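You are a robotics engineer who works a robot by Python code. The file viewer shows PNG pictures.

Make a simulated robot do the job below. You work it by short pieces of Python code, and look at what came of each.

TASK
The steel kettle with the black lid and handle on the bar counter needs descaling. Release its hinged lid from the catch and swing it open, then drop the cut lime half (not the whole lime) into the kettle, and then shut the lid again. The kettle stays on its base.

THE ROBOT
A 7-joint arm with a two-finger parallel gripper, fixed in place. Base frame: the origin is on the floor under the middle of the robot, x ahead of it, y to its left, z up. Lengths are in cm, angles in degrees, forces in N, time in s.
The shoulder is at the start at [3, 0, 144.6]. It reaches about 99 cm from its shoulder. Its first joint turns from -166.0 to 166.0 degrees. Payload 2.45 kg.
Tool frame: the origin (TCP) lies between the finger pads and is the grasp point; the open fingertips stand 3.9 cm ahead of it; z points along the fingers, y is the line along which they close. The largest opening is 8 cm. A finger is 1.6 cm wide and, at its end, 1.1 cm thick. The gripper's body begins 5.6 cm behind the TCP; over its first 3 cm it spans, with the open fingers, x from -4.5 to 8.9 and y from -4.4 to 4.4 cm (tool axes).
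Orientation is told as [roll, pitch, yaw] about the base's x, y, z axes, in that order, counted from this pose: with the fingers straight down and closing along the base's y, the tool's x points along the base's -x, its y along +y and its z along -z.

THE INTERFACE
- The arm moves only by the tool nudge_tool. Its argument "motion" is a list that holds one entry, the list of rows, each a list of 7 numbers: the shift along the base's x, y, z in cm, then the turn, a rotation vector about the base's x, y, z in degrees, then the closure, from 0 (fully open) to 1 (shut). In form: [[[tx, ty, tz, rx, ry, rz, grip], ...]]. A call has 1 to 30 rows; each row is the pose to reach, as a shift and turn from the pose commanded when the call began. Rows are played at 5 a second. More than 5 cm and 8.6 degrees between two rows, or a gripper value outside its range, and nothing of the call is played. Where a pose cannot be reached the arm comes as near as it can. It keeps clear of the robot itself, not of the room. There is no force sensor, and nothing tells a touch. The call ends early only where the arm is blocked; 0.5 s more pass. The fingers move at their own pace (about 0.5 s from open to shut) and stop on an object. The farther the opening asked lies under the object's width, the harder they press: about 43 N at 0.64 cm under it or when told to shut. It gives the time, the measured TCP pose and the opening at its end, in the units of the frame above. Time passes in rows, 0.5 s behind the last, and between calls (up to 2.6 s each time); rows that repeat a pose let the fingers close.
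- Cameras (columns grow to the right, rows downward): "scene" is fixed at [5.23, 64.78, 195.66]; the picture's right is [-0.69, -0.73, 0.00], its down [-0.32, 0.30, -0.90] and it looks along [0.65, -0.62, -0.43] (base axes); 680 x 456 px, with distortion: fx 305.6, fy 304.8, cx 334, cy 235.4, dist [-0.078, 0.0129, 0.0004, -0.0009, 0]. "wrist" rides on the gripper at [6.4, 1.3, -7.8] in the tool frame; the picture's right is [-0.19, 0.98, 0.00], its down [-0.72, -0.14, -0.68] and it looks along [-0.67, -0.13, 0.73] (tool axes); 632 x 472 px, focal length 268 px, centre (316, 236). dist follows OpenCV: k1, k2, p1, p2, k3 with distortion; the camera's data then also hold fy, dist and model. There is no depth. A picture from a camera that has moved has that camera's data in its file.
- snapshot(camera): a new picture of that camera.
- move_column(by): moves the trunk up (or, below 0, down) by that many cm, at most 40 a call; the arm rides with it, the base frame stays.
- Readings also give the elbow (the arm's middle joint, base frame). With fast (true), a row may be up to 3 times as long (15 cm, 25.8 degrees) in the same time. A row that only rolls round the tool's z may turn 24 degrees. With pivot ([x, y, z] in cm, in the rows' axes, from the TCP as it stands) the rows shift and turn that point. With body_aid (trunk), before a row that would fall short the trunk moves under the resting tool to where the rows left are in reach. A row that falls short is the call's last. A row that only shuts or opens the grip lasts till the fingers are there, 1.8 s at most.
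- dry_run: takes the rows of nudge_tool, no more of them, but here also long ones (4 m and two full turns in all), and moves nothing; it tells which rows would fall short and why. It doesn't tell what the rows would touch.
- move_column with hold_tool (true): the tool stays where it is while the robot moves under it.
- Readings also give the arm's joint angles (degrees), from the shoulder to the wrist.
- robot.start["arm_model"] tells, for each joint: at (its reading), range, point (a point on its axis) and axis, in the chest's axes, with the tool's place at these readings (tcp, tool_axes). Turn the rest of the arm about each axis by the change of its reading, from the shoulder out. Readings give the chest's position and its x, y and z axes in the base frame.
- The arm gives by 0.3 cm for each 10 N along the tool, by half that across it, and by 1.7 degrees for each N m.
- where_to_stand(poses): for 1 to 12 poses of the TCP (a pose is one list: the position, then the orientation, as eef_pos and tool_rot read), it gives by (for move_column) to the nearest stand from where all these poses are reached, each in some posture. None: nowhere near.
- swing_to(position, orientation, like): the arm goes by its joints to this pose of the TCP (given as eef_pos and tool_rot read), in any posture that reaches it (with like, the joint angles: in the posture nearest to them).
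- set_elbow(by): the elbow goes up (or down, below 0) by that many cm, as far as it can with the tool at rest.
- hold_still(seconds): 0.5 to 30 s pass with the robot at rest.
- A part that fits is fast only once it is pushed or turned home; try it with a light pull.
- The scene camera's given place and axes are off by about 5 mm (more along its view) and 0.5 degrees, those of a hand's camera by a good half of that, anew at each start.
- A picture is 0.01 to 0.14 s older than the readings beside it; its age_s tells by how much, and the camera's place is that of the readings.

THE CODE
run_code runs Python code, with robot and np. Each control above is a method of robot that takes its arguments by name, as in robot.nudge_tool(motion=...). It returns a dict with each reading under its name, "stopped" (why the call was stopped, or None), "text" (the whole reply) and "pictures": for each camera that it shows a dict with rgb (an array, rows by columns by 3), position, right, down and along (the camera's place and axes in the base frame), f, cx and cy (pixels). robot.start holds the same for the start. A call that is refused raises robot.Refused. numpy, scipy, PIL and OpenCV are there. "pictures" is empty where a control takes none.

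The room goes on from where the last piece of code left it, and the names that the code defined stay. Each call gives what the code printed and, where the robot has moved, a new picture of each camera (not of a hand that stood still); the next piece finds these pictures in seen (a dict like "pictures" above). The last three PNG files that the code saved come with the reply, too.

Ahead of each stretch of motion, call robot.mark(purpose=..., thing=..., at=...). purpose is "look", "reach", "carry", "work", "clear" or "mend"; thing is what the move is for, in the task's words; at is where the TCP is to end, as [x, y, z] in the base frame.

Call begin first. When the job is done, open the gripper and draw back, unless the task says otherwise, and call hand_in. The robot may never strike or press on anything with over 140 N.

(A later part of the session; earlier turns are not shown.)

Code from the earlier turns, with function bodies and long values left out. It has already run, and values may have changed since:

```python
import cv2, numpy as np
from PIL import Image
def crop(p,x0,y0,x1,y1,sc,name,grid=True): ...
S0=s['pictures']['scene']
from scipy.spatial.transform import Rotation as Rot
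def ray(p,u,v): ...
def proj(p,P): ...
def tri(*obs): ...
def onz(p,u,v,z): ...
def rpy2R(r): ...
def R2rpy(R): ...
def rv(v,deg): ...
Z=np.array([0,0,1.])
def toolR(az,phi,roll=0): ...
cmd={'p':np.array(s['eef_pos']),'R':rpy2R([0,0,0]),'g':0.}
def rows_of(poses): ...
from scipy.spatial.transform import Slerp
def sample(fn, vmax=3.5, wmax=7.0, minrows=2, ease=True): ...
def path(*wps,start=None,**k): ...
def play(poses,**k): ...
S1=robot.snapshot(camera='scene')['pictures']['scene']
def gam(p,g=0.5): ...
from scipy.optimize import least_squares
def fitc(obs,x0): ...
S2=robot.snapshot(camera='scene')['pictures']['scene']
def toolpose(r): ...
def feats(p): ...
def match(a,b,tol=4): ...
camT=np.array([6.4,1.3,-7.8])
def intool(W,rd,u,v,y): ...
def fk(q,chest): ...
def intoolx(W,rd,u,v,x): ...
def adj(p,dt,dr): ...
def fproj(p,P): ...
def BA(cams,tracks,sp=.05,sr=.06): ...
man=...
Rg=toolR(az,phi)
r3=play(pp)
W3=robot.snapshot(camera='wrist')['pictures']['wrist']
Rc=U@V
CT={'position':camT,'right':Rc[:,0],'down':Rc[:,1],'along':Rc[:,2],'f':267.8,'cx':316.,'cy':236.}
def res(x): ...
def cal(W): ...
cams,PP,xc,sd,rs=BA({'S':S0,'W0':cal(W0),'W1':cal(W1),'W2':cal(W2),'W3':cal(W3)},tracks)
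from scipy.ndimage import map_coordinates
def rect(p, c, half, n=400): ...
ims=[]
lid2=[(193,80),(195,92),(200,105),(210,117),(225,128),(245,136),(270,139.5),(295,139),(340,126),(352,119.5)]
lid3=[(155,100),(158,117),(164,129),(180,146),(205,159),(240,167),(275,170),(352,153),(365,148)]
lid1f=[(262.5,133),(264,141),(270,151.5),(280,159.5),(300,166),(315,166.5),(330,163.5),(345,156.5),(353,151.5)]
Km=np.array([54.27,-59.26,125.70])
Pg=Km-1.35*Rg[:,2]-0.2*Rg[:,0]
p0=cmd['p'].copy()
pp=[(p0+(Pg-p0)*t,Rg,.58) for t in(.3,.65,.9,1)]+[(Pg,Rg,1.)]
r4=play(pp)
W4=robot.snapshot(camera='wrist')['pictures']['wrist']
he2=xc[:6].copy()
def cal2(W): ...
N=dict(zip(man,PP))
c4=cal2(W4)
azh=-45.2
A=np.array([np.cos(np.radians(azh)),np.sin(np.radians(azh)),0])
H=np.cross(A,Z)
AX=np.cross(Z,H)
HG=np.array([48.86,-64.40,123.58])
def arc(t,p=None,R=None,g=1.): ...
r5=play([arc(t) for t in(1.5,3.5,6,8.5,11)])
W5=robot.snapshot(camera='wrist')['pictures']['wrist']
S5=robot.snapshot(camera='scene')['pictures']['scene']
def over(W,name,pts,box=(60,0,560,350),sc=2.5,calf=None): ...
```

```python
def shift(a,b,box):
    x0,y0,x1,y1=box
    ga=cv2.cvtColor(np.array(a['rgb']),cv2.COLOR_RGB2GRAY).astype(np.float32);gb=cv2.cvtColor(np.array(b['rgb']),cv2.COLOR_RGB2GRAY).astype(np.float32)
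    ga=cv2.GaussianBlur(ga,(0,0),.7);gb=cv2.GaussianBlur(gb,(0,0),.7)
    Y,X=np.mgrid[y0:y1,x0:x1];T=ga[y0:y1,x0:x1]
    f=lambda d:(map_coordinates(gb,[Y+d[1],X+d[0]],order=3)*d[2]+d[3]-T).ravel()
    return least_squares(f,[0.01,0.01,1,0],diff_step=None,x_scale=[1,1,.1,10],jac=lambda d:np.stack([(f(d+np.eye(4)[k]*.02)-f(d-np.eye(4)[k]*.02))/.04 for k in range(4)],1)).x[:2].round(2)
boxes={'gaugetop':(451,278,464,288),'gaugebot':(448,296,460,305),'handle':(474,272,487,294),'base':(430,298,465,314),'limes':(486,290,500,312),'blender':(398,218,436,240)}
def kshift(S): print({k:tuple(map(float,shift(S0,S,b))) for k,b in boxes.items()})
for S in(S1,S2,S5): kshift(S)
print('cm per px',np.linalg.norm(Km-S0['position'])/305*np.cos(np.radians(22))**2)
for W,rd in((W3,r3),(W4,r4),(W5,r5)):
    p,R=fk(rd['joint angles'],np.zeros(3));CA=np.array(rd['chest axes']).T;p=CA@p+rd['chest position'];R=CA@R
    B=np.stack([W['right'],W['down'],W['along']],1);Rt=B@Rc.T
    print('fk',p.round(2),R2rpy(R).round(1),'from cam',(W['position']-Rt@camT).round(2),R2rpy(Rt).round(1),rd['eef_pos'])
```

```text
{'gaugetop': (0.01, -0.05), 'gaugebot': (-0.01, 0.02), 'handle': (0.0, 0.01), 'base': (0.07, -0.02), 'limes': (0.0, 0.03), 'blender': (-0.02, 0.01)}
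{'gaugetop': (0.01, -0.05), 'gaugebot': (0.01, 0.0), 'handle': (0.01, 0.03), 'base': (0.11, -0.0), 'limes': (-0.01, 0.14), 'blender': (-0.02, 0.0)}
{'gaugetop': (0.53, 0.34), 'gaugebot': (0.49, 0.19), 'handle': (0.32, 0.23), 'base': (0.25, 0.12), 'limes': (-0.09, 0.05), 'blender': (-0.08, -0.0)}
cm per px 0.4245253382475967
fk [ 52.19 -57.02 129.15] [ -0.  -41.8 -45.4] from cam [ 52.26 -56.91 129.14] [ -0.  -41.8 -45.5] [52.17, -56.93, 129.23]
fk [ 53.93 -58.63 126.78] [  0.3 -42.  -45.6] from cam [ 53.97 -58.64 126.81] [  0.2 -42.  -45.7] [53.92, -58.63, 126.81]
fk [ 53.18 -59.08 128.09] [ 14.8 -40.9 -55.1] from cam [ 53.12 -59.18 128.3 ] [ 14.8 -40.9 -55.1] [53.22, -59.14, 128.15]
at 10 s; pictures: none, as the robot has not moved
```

```python
CTc=cal2(CT)
def camat(p,R):
    q=dict(CTc);q['position']=p+R@CTc['position']
    for k in('right','down','along'): q[k]=R@CTc[k]
    return q
def onplane(c,u,v,P,n):
    o,d=ray(c,u,v);return o+d*((P-o)@n)/(d@n)
for c in(camat(cmd['p'],cmd['R']),cal2(W5)):
    q=onplane(c,120,166.3,N['hinge_near'],A);print(q.round(2),((q-HG)@H).round(2),(q-HG)[2].round(2))
q=onplane(camat(cmd['p'],cmd['R']),120,166.3,N['hinge_near'],A)
HG=HG+H*np.clip((q-HG)@H,0,.3)+Z*np.clip((q-HG)[2],-.1,.1);print(HG)
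pa,Ra=cmd['p'].copy(),cmd['R'].copy()
def arc(t,g=1.): return (HG+rv(AX,t-11)@(pa-HG),rv(AX,t-11)@Ra,g)
robot.mark(purpose='work',thing="kettle's lid: swing it open",at=list(arc(95)[0].round(1)))
r6=play([arc(t) for t in(13.5,18,23.5,29,34.5,40,45.5,51,56,59,60)])
W6=robot.snapshot(camera='wrist')['pictures']['wrist'];S6=robot.snapshot(camera='scene')['pictures']['scene']
kshift(S6)
over(W6,'a.png',[HG-1.45*A,HG+1.45*A],box=(0,0,560,350))
crop(gam(S6,.7),425,225,515,320,9,'c.png')
```

```text
[ 47.67 -63.56 123.63] 0.26 0.05
[ 47.62 -63.61 123.65] 0.33 0.07
[ 48.6789459  -64.5797945  123.63372058]
time_s: 12.9
eef_pos: [49.16, -63.43, 131.67]
tool_rot: [66.7, -19.2, -83.3]
width: 2.39
joint angles: [91.7, 72.4, 50.6, 69.3, 35.5, 32.9, -37.6]
elbow: [4.86, -39.31, 154.56]
joints allow a turn about the tool's z of: [220.0, -190.0]
trunk travel left (down, up): [-47.5, 6.5]
chest position: [0.08, -0.07, 144.56]
chest axes: [[1.0, 0.0003, -0.0007], [-0.0003, 1.0, 0.0007], [0.0007, -0.0007, 1.0]]
cmd [ 49.06 -63.37 131.88] [ 66.6 -19.3 -83.2] stopped None
{'gaugetop': (0.23, 0.09), 'gaugebot': (0.2, 0.1), 'handle': (0.12, 0.04), 'base': (0.1, 0.02), 'limes': (0.04, -0.02), 'blender': (-0.01, -0.01)}
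at 13 s; pictures: scene, wrist, a.png, c.png
```

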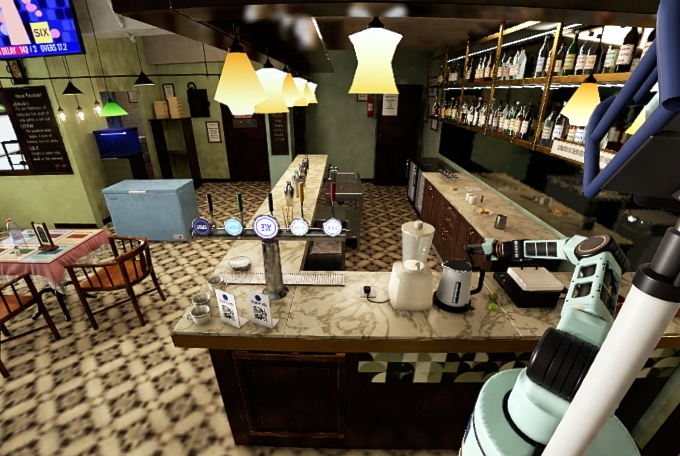

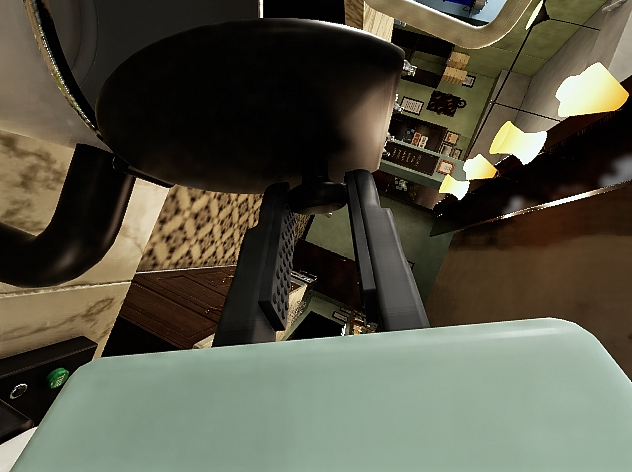

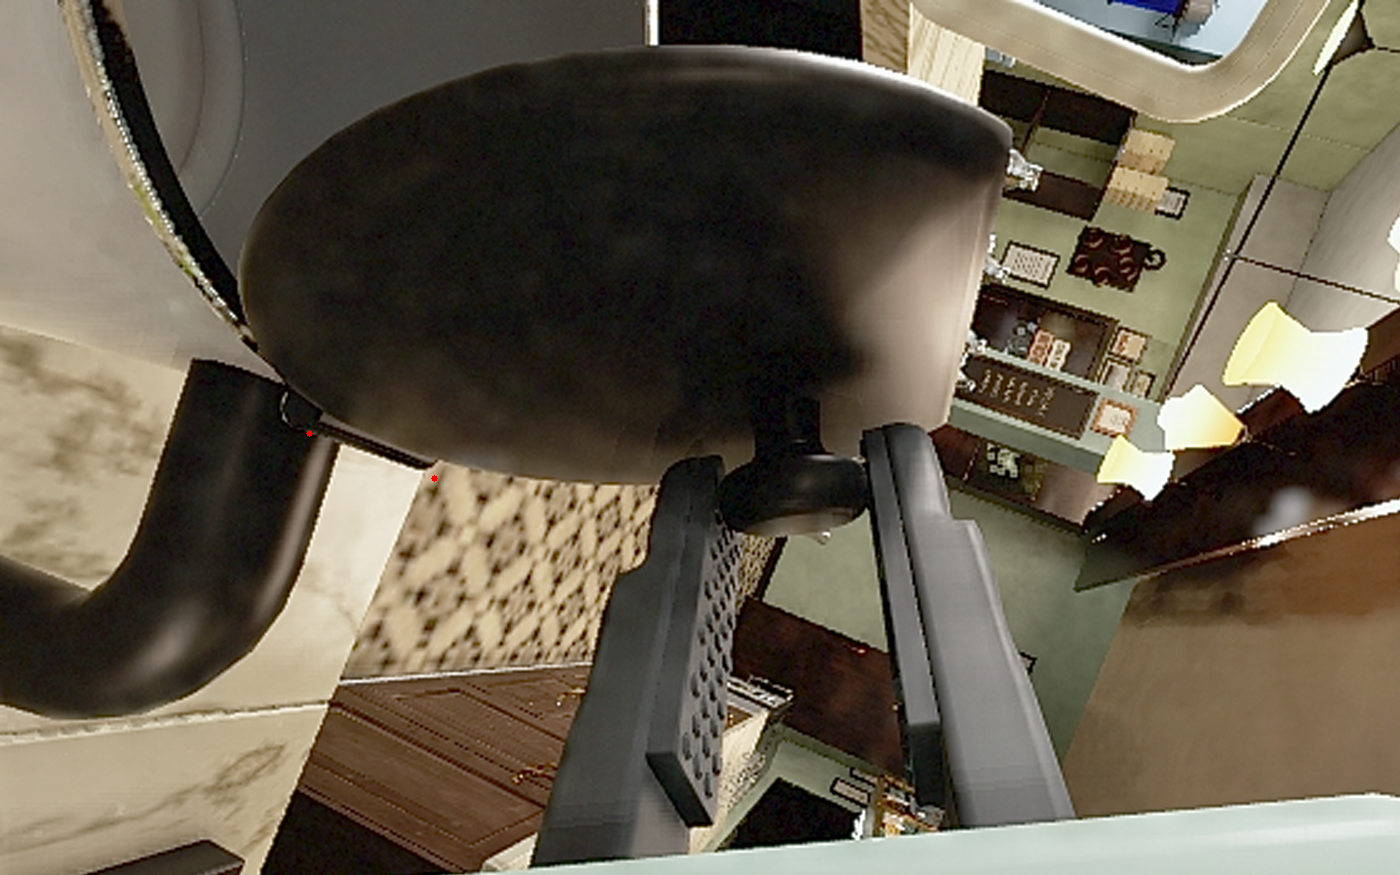

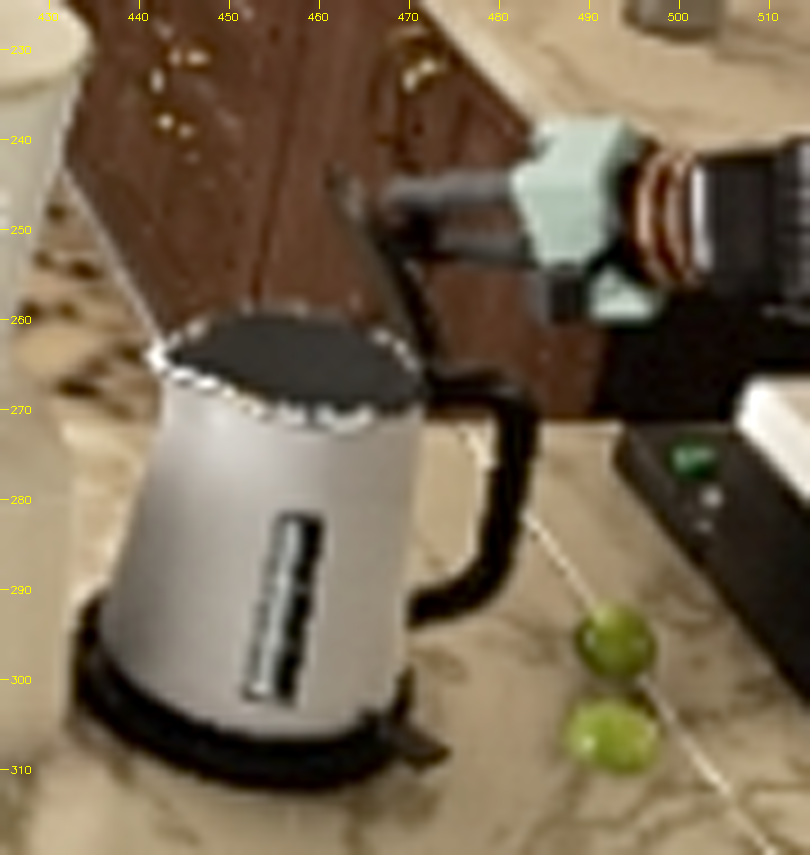

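```python
for c in(camat(cmd['p'],cmd['R']),cal2(W6)):
    q=onplane(c,120,164,N['hinge_near'],A);print(q.round(2),((q-HG)@H).round(2),(q-HG)[2].round(2))
HG=np.array([48.86,-64.40,123.58])+0.05*H
pa,Ra=cmd['p'].copy(),cmd['R'].copy()
def arc(t,g=1.): return (HG+rv(AX,t-60)@(pa-HG),rv(AX,t-60)@Ra,g)
robot.mark(purpose='work',thing="kettle's lid: swing it open",at=list(arc(95)[0].round(1)))
r7=play([arc(t) for t in(62.5,67,72,77,81.5,84)])
W7=robot.snapshot(camera='wrist')['pictures']['wrist'];S7=robot.snapshot(camera='scene')['pictures']['scene']
kshift(S7)
over(W7,'a.png',[HG-1.45*A,HG+1.45*A],box=(0,0,560,350))
crop(gam(S7,.7),425,225,515,320,9,'c.png')
```

```text
[ 47.73 -63.51 123.59] -0.08 -0.04
[ 47.86 -63.38 123.32] -0.27 -0.31
time_s: 15.4
eef_pos: [46.54, -65.75, 131.71]
tool_rot: [85.0, -3.9, -87.0]
width: 2.39
joint angles: [94.8, 82.7, 56.3, 60.4, 42.0, 47.2, -33.2]
elbow: [3.0, -40.63, 147.54]
joints allow a turn about the tool's z of: [210.0, -180.0]
trunk travel left (down, up): [-47.5, 6.5]
chest position: [0.11, -0.07, 144.55]
chest axes: [[1.0, 0.0, -0.0008], [0.0, 1.0, 0.0007], [0.0008, -0.0007, 1.0]]
cmd [ 46.61 -65.81 131.54] [ 85.3  -3.8 -87.1] stopped None
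{'gaugetop': (1.71, -0.27), 'gaugebot': (2.03, -0.31), 'handle': (1.94, -0.1), 'base': (1.31, -0.23), 'limes': (-0.0, 0.01), 'blender': (-0.01, 0.01)}
at 15 s; pictures: scene, wrist, a.png, c.png
```

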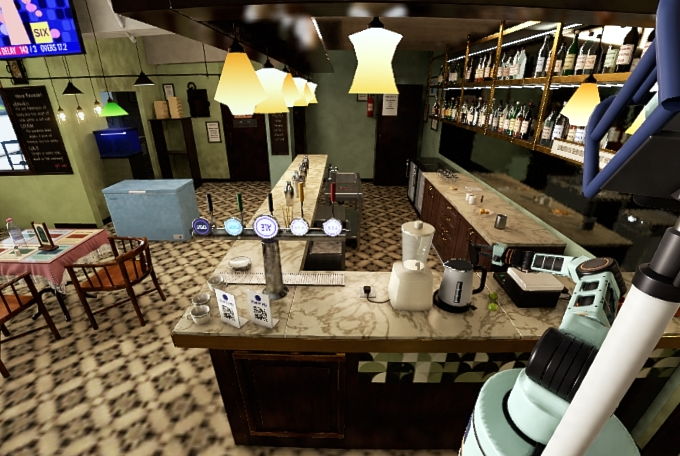

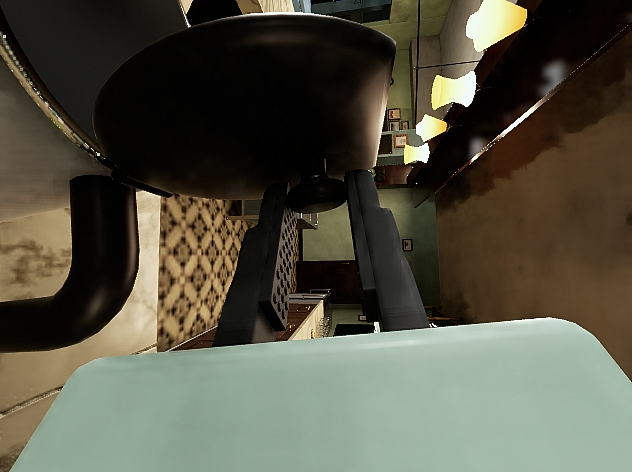

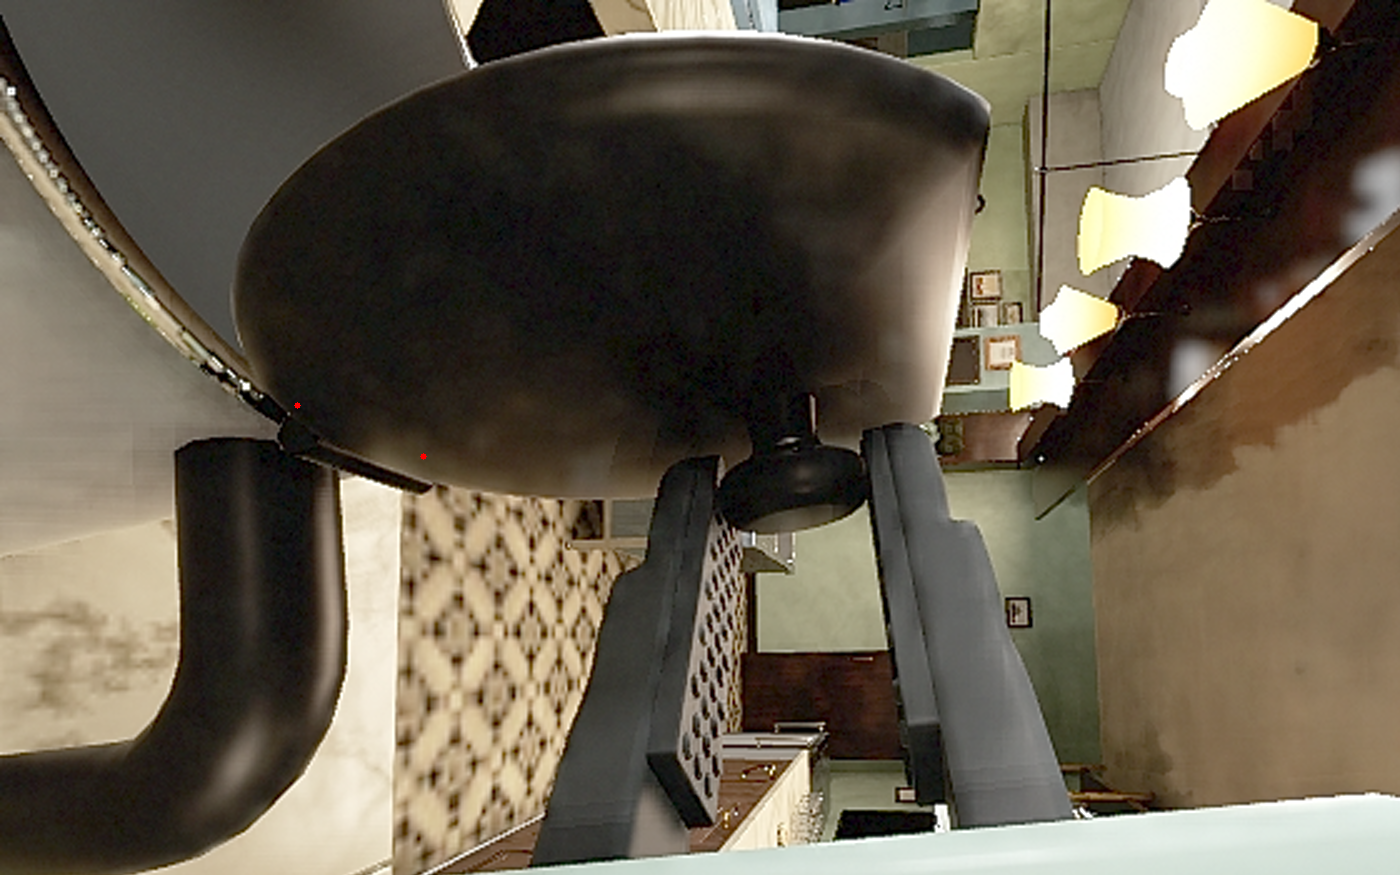

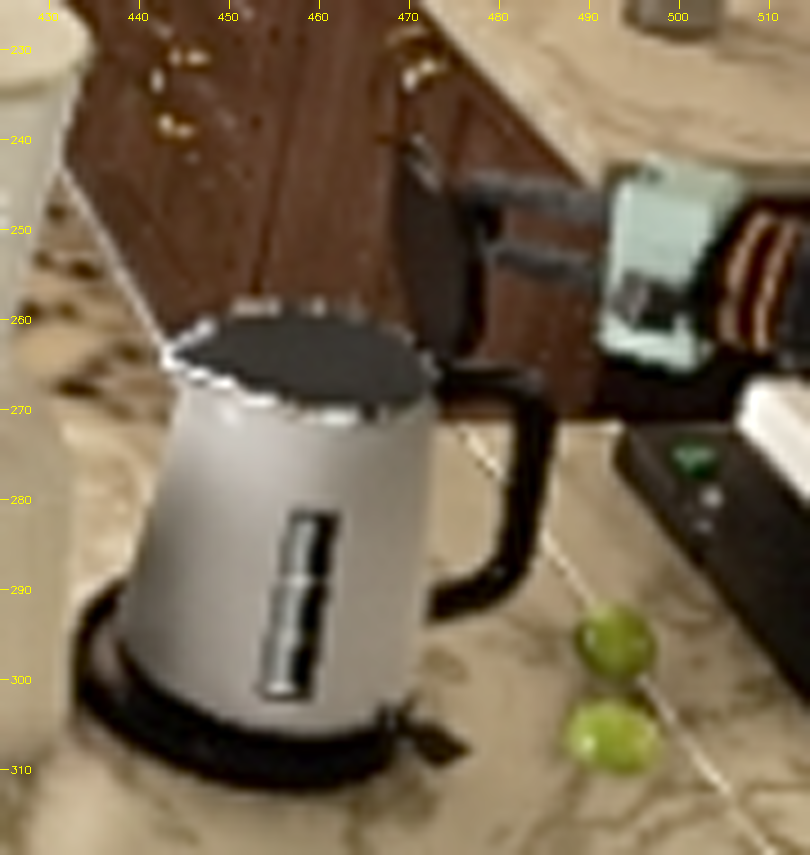

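```python
HG0=np.array([48.86,-64.40,123.58])
for c in(camat(cmd['p'],cmd['R']),cal2(W7),camat(*toolpose(r7))):
    q=onplane(c,119,175.5,N['hinge_near'],A);print(q.round(2),((q-HG0)@H).round(2),(q-HG0)[2].round(2))
Sc=cams['S']
for P in(N['gauge'],N['gauge']-10*Z,np.array([44.9,-68,115])):
    print([ (fproj(Sc,P+d)-fproj(Sc,P)).round(2) for d in(H,A,Z)])
def stack(Ss,box,sc,name,g=.55):
    x0,y0,x1,y1=box
    Image.fromarray(np.hstack([cv2.resize(gam(S,g)[y0:y1,x0:x1],None,fx=sc,fy=sc,interpolation=cv2.INTER_CUBIC) for S in Ss])).save(name)
S7b=robot.snapshot(camera='scene')['pictures']['scene']
stack([S0,S7b],(425,236,490,320),10,'a.png')
print(shift(S0,S7b,(431,292,435,303)))
crop(gam(W7,.5),60,130,200,230,8,'b.png')
```

```text
[ 47.41 -63.83 123.52] 0.63 -0.06
[ 47.42 -63.81 123.61] 0.6 0.03
[ 47.4  -63.84 123.57] 0.64 -0.01
[array([2.17, 0.02]), array([-0.72, -1.23]), array([ 0.4 , -1.85])]
[array([2.11, 0.01]), array([-0.67, -1.3 ]), array([ 0.38, -1.73])]
[array([2.05, 0.01]), array([-0.81, -1.16]), array([ 0.44, -1.76])]
[0.07 0.09]
at 15 s; pictures: a.png, b.png
```

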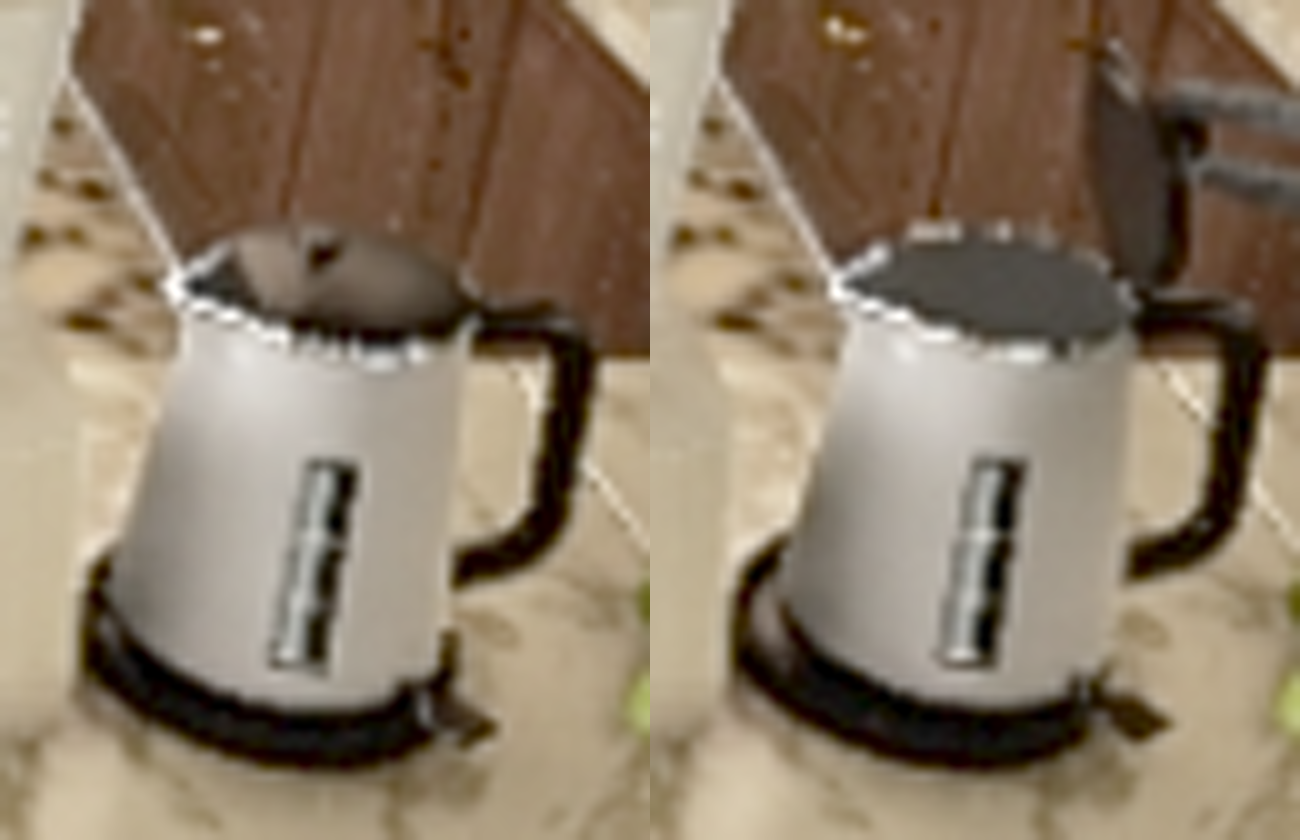

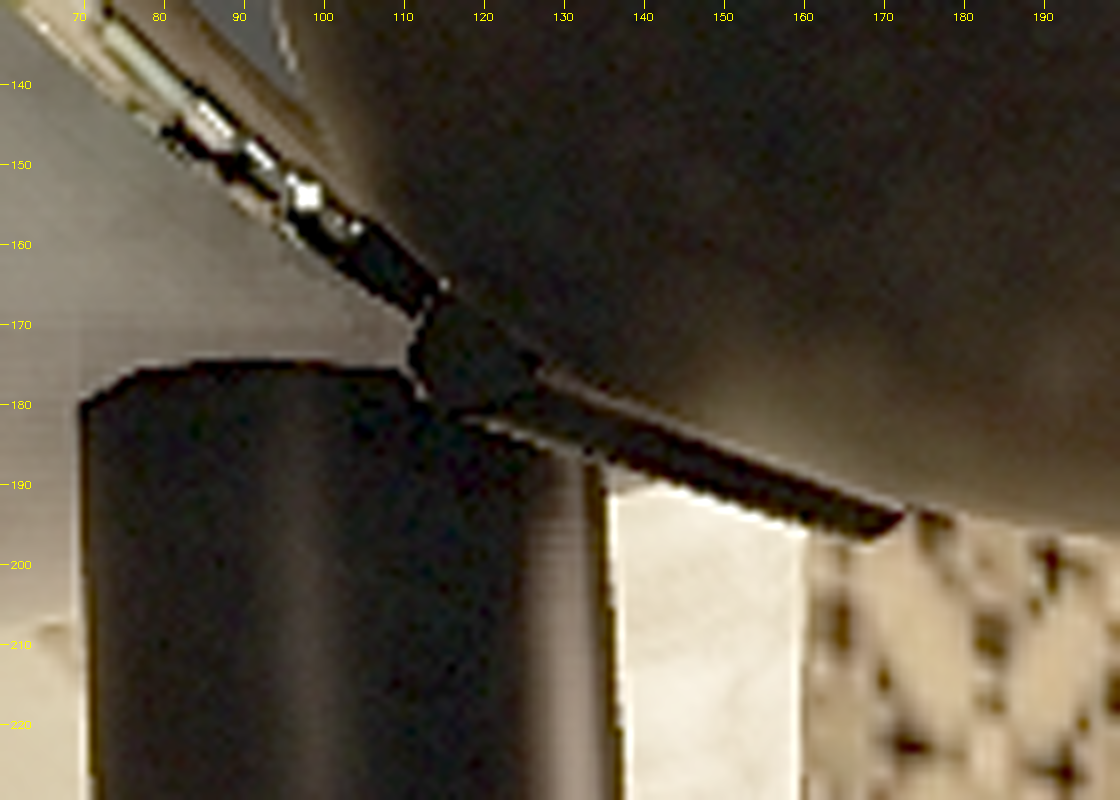

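```python
p0,Ra=cmd['p'].copy(),cmd['R'].copy()
robot.mark(purpose='mend',thing="kettle: centre it on its base again",at=list((p0-0.8*H).round(1)))
r8=play([(p0-0.8*t*H,rv(AX,-1.0*t)@Ra,1.) for t in(.25,.55,.85,1)])
W8=robot.snapshot(camera='wrist')['pictures']['wrist'];S8=robot.snapshot(camera='scene')['pictures']['scene']
kshift(S8)
over(W8,'b.png',[HG0-1.45*A,HG0+1.45*A],box=(0,0,560,350))
stack([S0,S8],(425,236,490,320),10,'a.png')
```

```text
time_s: 16.7
eef_pos: [47.05, -65.15, 131.67]
tool_rot: [84.5, -4.2, -87.1]
width: 2.39
joint angles: [95.0, 82.2, 56.5, 62.1, 42.2, 45.7, -34.0]
elbow: [2.81, -40.73, 148.18]
joints allow a turn about the tool's z of: [210.0, -180.0]
trunk travel left (down, up): [-47.5, 6.5]
chest position: [0.22, -0.16, 144.62]
chest axes: [[1.0, -0.0013, -0.0009], [0.0013, 1.0, 0.0007], [0.0009, -0.0007, 1.0]]
cmd [ 47.17 -65.24 131.54] [ 84.6  -4.5 -87. ] stopped None
{'gaugetop': (0.43, -0.13), 'gaugebot': (0.82, -0.33), 'handle': (0.85, -0.02), 'base': (0.57, -0.18), 'limes': (-0.0, 0.04), 'blender': (-0.02, 0.0)}
at 17 s; pictures: scene, wrist, b.png, a.png
```

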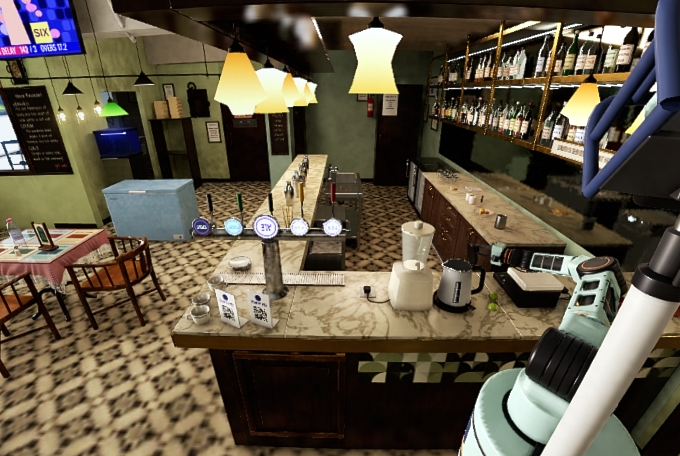

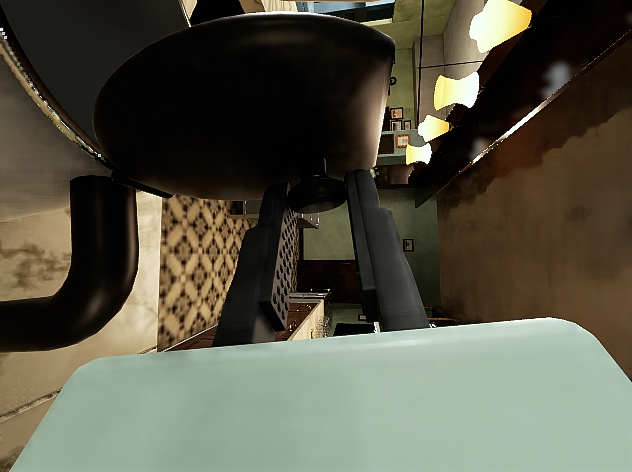

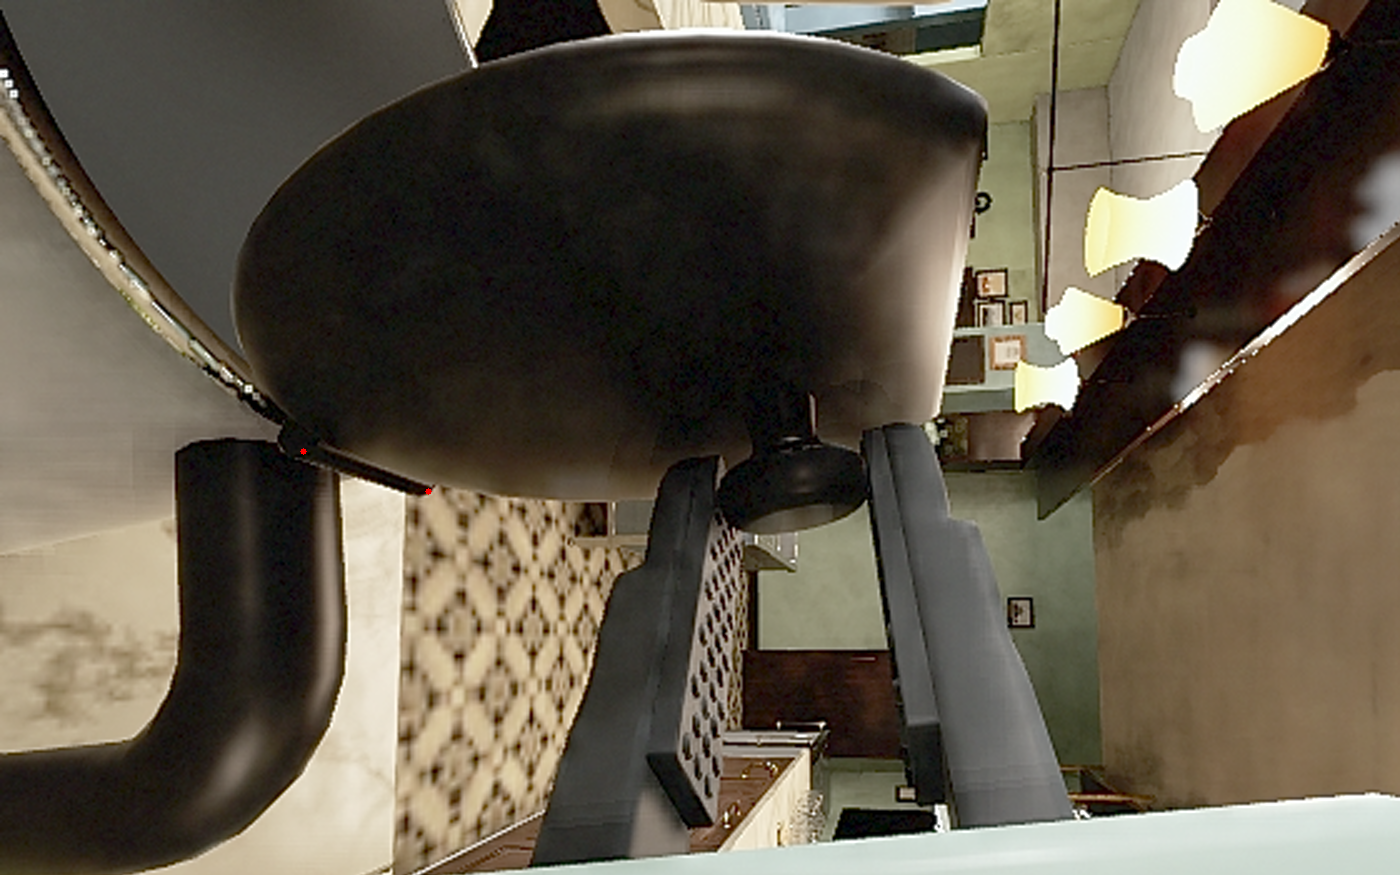

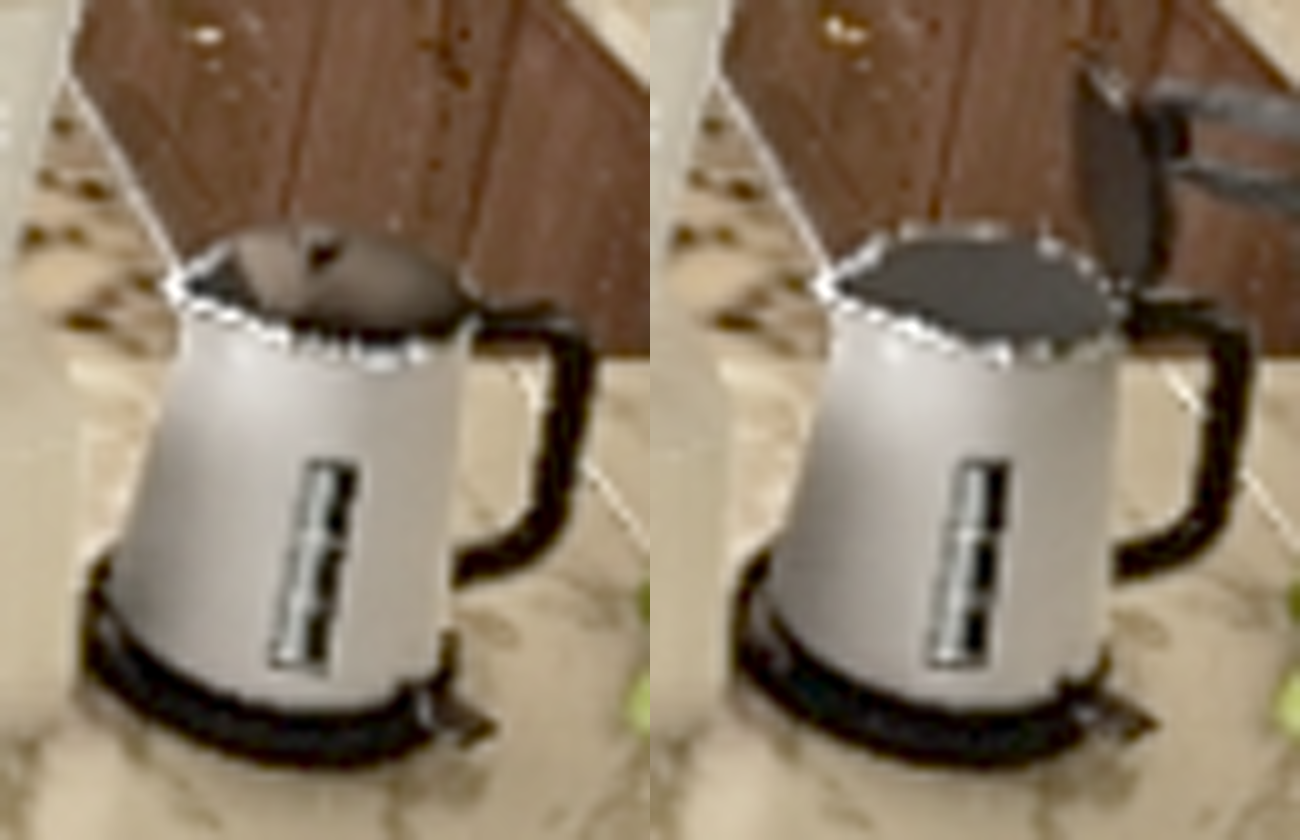

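```python
allP=PP[len(man):]
m=(allP[:,2]>99)&(allP[:,2]<105)&(np.abs((allP-N['limeA'])@A)<25)
print(np.sort(allP[m,2]).round(1))
LA=np.array([36.2,-69.7,102.5]);Rl=toolR(-65,72)
p0,Ra=cmd['p'].copy(),cmd['R'].copy();d0=Ra[:,2];print(d0)
Ppre=LA-15*Rl[:,2];print(Ppre)
w1=(p0-4.5*d0,Ra,.56)
w2=(np.array([36.8,-65.0,128.5]),Slerp([0,1],Rot.from_matrix([Ra,Rl]))(.45).as_matrix(),.4)
w3=(Ppre,Rl,.2)
pp=[(p0,Ra,.56)]+path(w1,w2,w3,start=(p0,Ra,.56),vmax=2.6,wmax=7.)
print(len(pp),robot.dry_run(motion=[rows_of(pp)])['text'])
for p,R,g in pp: print(p.round(1),R[:,2].round(2),round(g,2))
```

```text
[101.4 101.4 101.6 101.7 101.9 101.9 102.  102.1 102.1 102.4 102.4 102.5
 102.5 103.2 103.5]
[ 0.99456619  0.04465224 -0.094044  ]
[ 34.24105662 -65.49903238 116.76584774]
16 every row is in reach
[ 47.2 -65.2 131.5] [ 0.99  0.04 -0.09] 0.56
[ 45.9 -65.3 131.8] [ 0.99  0.04 -0.09] 0.56
[ 43.3 -65.4 132. ] [ 0.99  0.04 -0.09] 0.56
[ 41.6 -65.4 131.9] [ 0.98  0.04 -0.18] 0.54
[ 40.3 -65.3 131.4] [ 0.96  0.03 -0.29] 0.51
[ 39.1 -65.2 130.8] [ 0.92  0.02 -0.4 ] 0.48
[ 38.1 -65.1 130. ] [ 0.86  0.   -0.5 ] 0.45
[ 37.2 -65.  129.1] [ 0.8  -0.02 -0.6 ] 0.42
[ 36.6 -65.  128.1] [ 0.73 -0.05 -0.68] 0.39
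[ 36.  -65.  126.9] [ 0.65 -0.08 -0.76] 0.36
[ 35.5 -65.1 125.4] [ 0.56 -0.11 -0.82] 0.33
[ 35.  -65.1 123.7] [ 0.46 -0.15 -0.87] 0.3
[ 34.6 -65.2 121.7] [ 0.36 -0.19 -0.91] 0.27
[ 34.4 -65.3 119.6] [ 0.26 -0.23 -0.94] 0.24
[ 34.3 -65.4 117.6] [ 0.17 -0.27 -0.95] 0.21
[ 34.2 -65.5 116.8] [ 0.13 -0.28 -0.95] 0.2
at 17 s; pictures: scene, wrist
```

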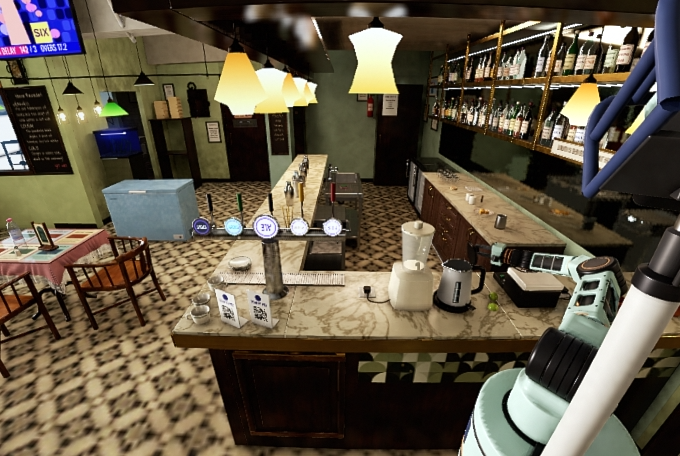

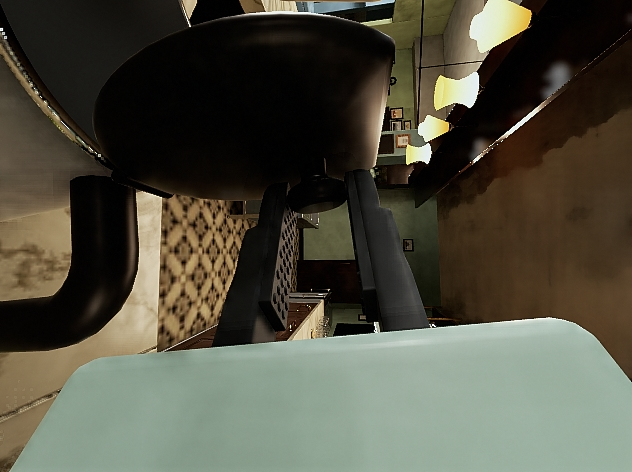

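```python
robot.mark(purpose='clear',thing="kettle's lid knob",at=list(pp[2][0].round(1)))
r9=play(pp[:3])
W9=robot.snapshot(camera='wrist')['pictures']['wrist'];S9=robot.snapshot(camera='scene')['pictures']['scene']
kshift(S9)
over(W9,'b.png',[HG0-1.45*A,HG0+1.45*A],box=(0,0,560,350))
stack([S8,S9],(425,236,490,320),10,'a.png')
```

```text
time_s: 19.1
eef_pos: [43.37, -65.5, 132.17]
tool_rot: [84.7, -4.4, -87.0]
width: 3.54
joint angles: [99.0, 81.0, 56.2, 65.0, 41.9, 47.5, -34.7]
elbow: [-0.26, -40.41, 149.22]
joints allow a turn about the tool's z of: [220.0, -190.0]
trunk travel left (down, up): [-47.5, 6.5]
chest position: [0.03, -0.04, 144.53]
chest axes: [[1.0, 0.0002, -0.0003], [-0.0002, 1.0, 0.0003], [0.0003, -0.0003, 1.0]]
cmd [ 43.32 -65.44 131.96] [ 84.6  -4.5 -87. ] stopped None
{'gaugetop': (1.11, 0.19), 'gaugebot': (1.0, 0.09), 'handle': (1.5, 0.52), 'base': (0.61, 0.05), 'limes': (0.02, 0.13), 'blender': (0.02, 0.03)}
at 19 s; pictures: scene, wrist, b.png, a.png
```

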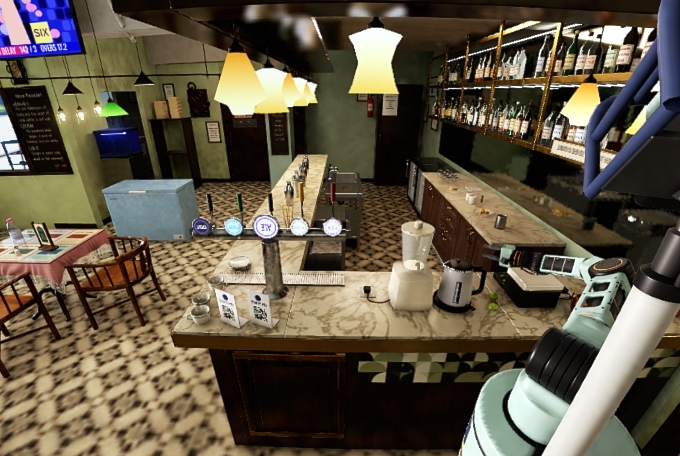

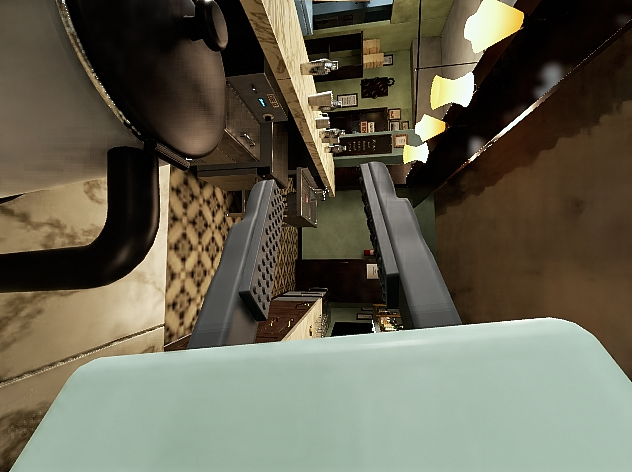

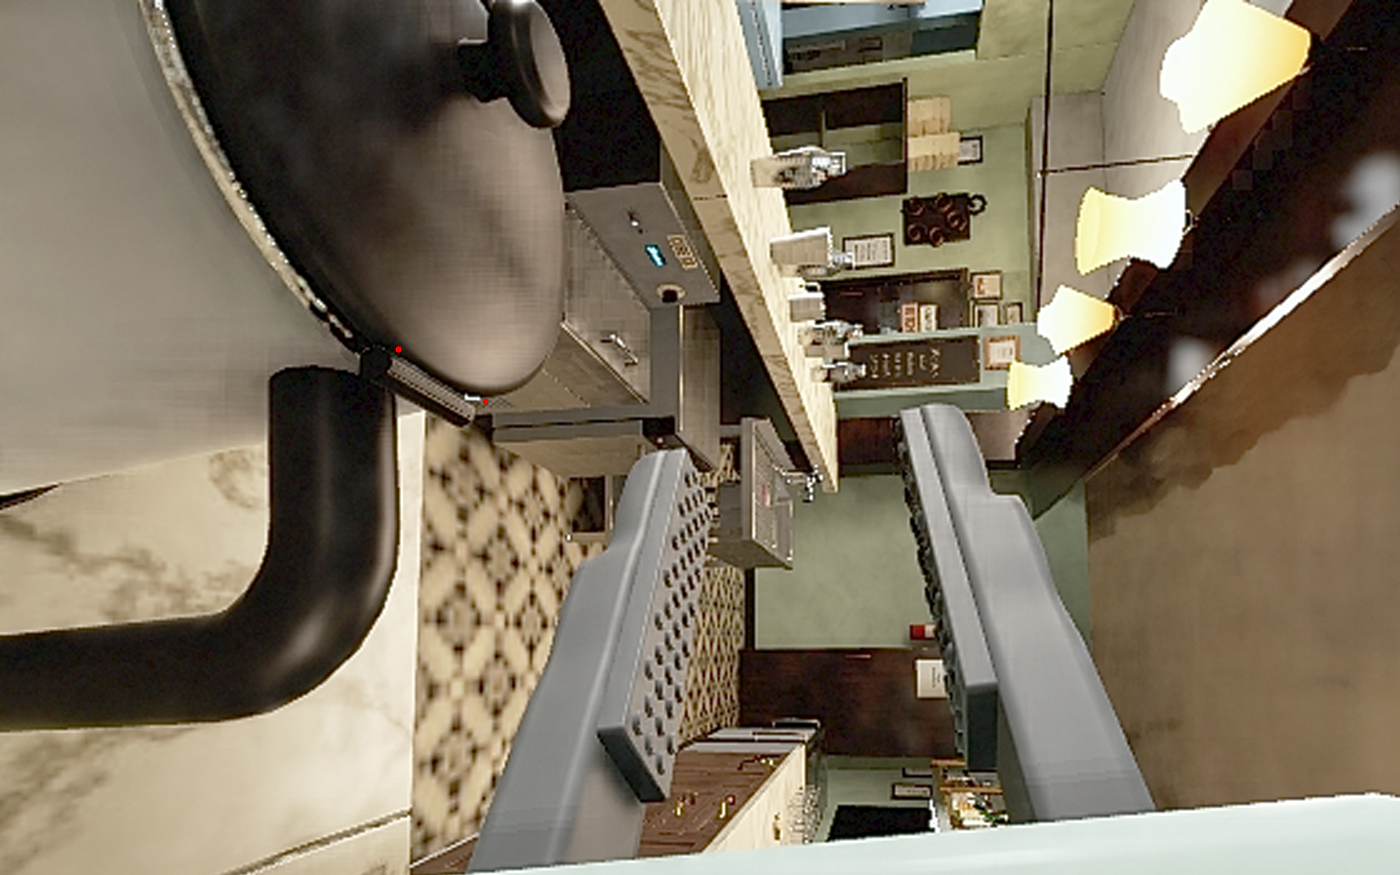

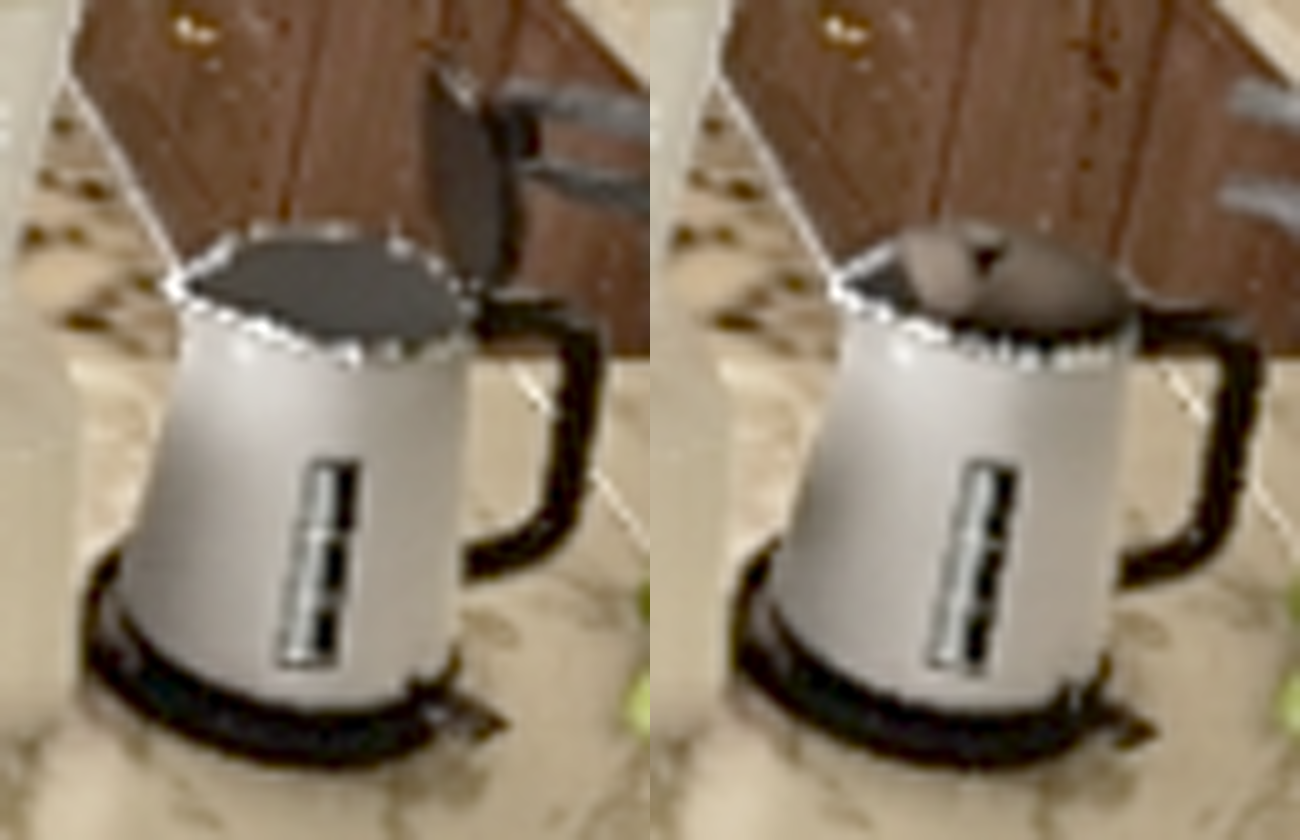

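```python
crop(gam(W9,.5),90,0,240,180,7,'a.png')
# kettle motion from the fixed camera: rigid fit on several patches
pat={'spout':((439,260,448,269),N['spout']),'gt':((451,278,464,288),N['gauge']),'gb':((448,296,460,305),N['gauge']+[-.8,.8,-10.3]),
     'hup':((472,264,487,275),np.array([45.2,-68.0,122.])),'hlow':((470,284,484,296),np.array([45,-68.2,111.])),'sw':((467,303,477,312),np.array([41.3,-56.8,105.5]))}
for nm,S in(('S5',S5),('S6',S6),('S7',S7),('S8',S8),('S9',S9)):
    print(nm,{k:tuple(map(float,shift(S0,S,b))) for k,(b,P) in pat.items()})
for c in(camat(cmd['p'],cmd['R']),cal2(W9),camat(*toolpose(r9))):
    q=onplane(c,150,145.5,N['hinge_near']-.25*A,A);print(q.round(2),((q-HG0)@H).round(2),(q-HG0)[2].round(2))
    q=onplane(c,211,24,N['knobmid']-.05*A,A);print('knob',q.round(2),((q-HG0)@H).round(2),(q-HG0)[2].round(2))
```

```text
S5 {'spout': (0.32, 0.17), 'gt': (0.53, 0.34), 'gb': (0.49, 0.19), 'hup': (0.39, 0.12), 'hlow': (0.21, 0.31), 'sw': (0.24, 0.21)}
S6 {'spout': (-0.03, -0.02), 'gt': (0.23, 0.09), 'gb': (0.2, 0.1), 'hup': (0.08, -0.0), 'hlow': (0.07, 0.05), 'sw': (0.13, -0.01)}
S7 {'spout': (1.17, 0.07), 'gt': (1.71, -0.27), 'gb': (2.03, -0.31), 'hup': (1.85, -0.08), 'hlow': (2.03, -0.41), 'sw': (2.01, -0.32)}
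S8 {'spout': (0.04, 0.14), 'gt': (0.43, -0.13), 'gb': (0.82, -0.33), 'hup': (0.64, -0.01), 'hlow': (1.02, -0.3), 'sw': (0.81, -0.3)}
S9 {'spout': (1.16, 0.15), 'gt': (1.11, 0.19), 'gb': (1.0, 0.09), 'hup': (1.55, 0.18), 'hlow': (1.42, 0.54), 'sw': (0.77, 0.23)}
[ 47.26 -63.62 123.18] 0.58 -0.4
knob [ 54.06 -59.44 125.14] -7.19 1.56
[ 47.4  -63.49 123.28] 0.39 -0.3
knob [ 54.25 -59.25 125.3 ] -7.46 1.72
[ 47.24 -63.64 123.48] 0.61 -0.1
knob [ 54.01 -59.49 125.43] -7.11 1.85
at 19 s; pictures: a.png
```

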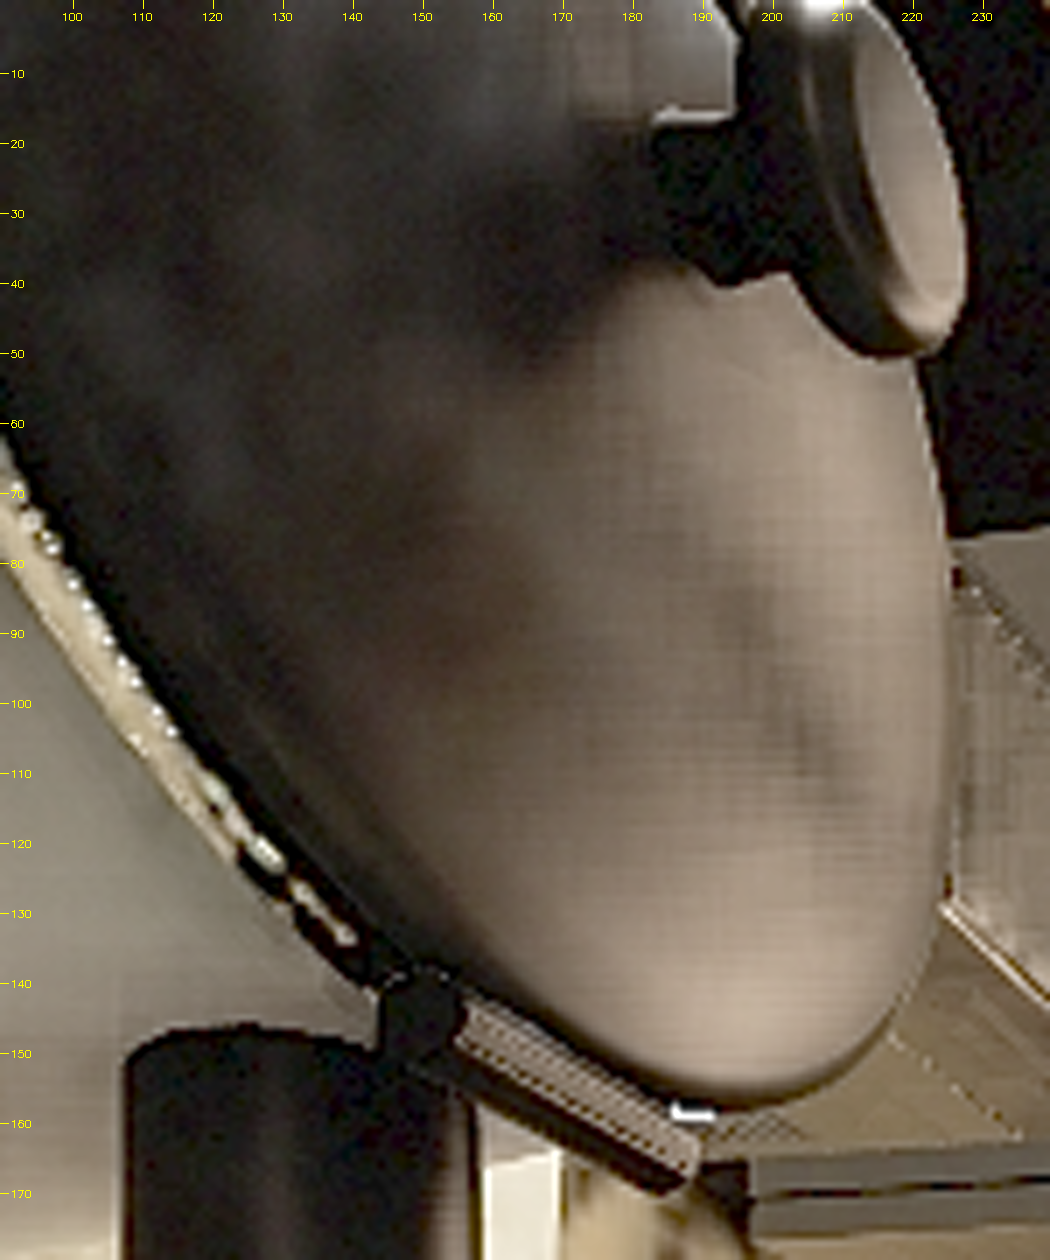

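```python
K2=Km+0.5*H-0.05*A
Rg2=toolR(-46.8,48)
p0,Ra=cmd['p'].copy(),cmd['R'].copy()
Pp=K2-4.4*Rg2[:,2]
mid=((p0+Pp)/2+np.array([-.5,.5,1.5]),Slerp([0,1],Rot.from_matrix([Ra,Rg2]))(.55).as_matrix(),.56)
pp=path(mid,(Pp,Rg2,.56),vmax=2.5,wmax=7.2)
print(len(pp),robot.dry_run(motion=[rows_of(pp)])['text'])
robot.mark(purpose='mend',thing="kettle's lid knob, after the lid fell shut",at=list((K2-1.45*Rg2[:,2]).round(1)))
r10=play(pp)
W10=robot.snapshot(camera='wrist')['pictures']['wrist']
crop(gam(W10,.55),110,0,510,250,3,'a.png')
crop(gam(W10,.5),270,110,380,200,8,'b.png')
crop(gam(W10,.5),120,80,220,180,8,'c.png')
```

```text
13 every row is in reach
time_s: 22.6
eef_pos: [51.69, -57.27, 129.09]
tool_rot: [-0.3, -42.0, -46.7]
width: 3.54
joint angles: [51.9, 48.5, 2.5, 87.8, 24.8, 2.0, -28.7]
elbow: [23.48, -26.11, 168.43]
joints allow a turn about the tool's z of: [250.0, -240.0]
trunk travel left (down, up): [-47.5, 6.5]
chest position: [0.03, -0.03, 144.53]
chest axes: [[1.0, 0.0, -0.0002], [0.0, 1.0, 0.0002], [0.0002, -0.0002, 1.0]]
cmd [ 51.86 -57.43 128.97] [ -0.  -42.  -46.8] stopped None
at 23 s; pictures: scene, wrist, a.png, b.png, c.png
```

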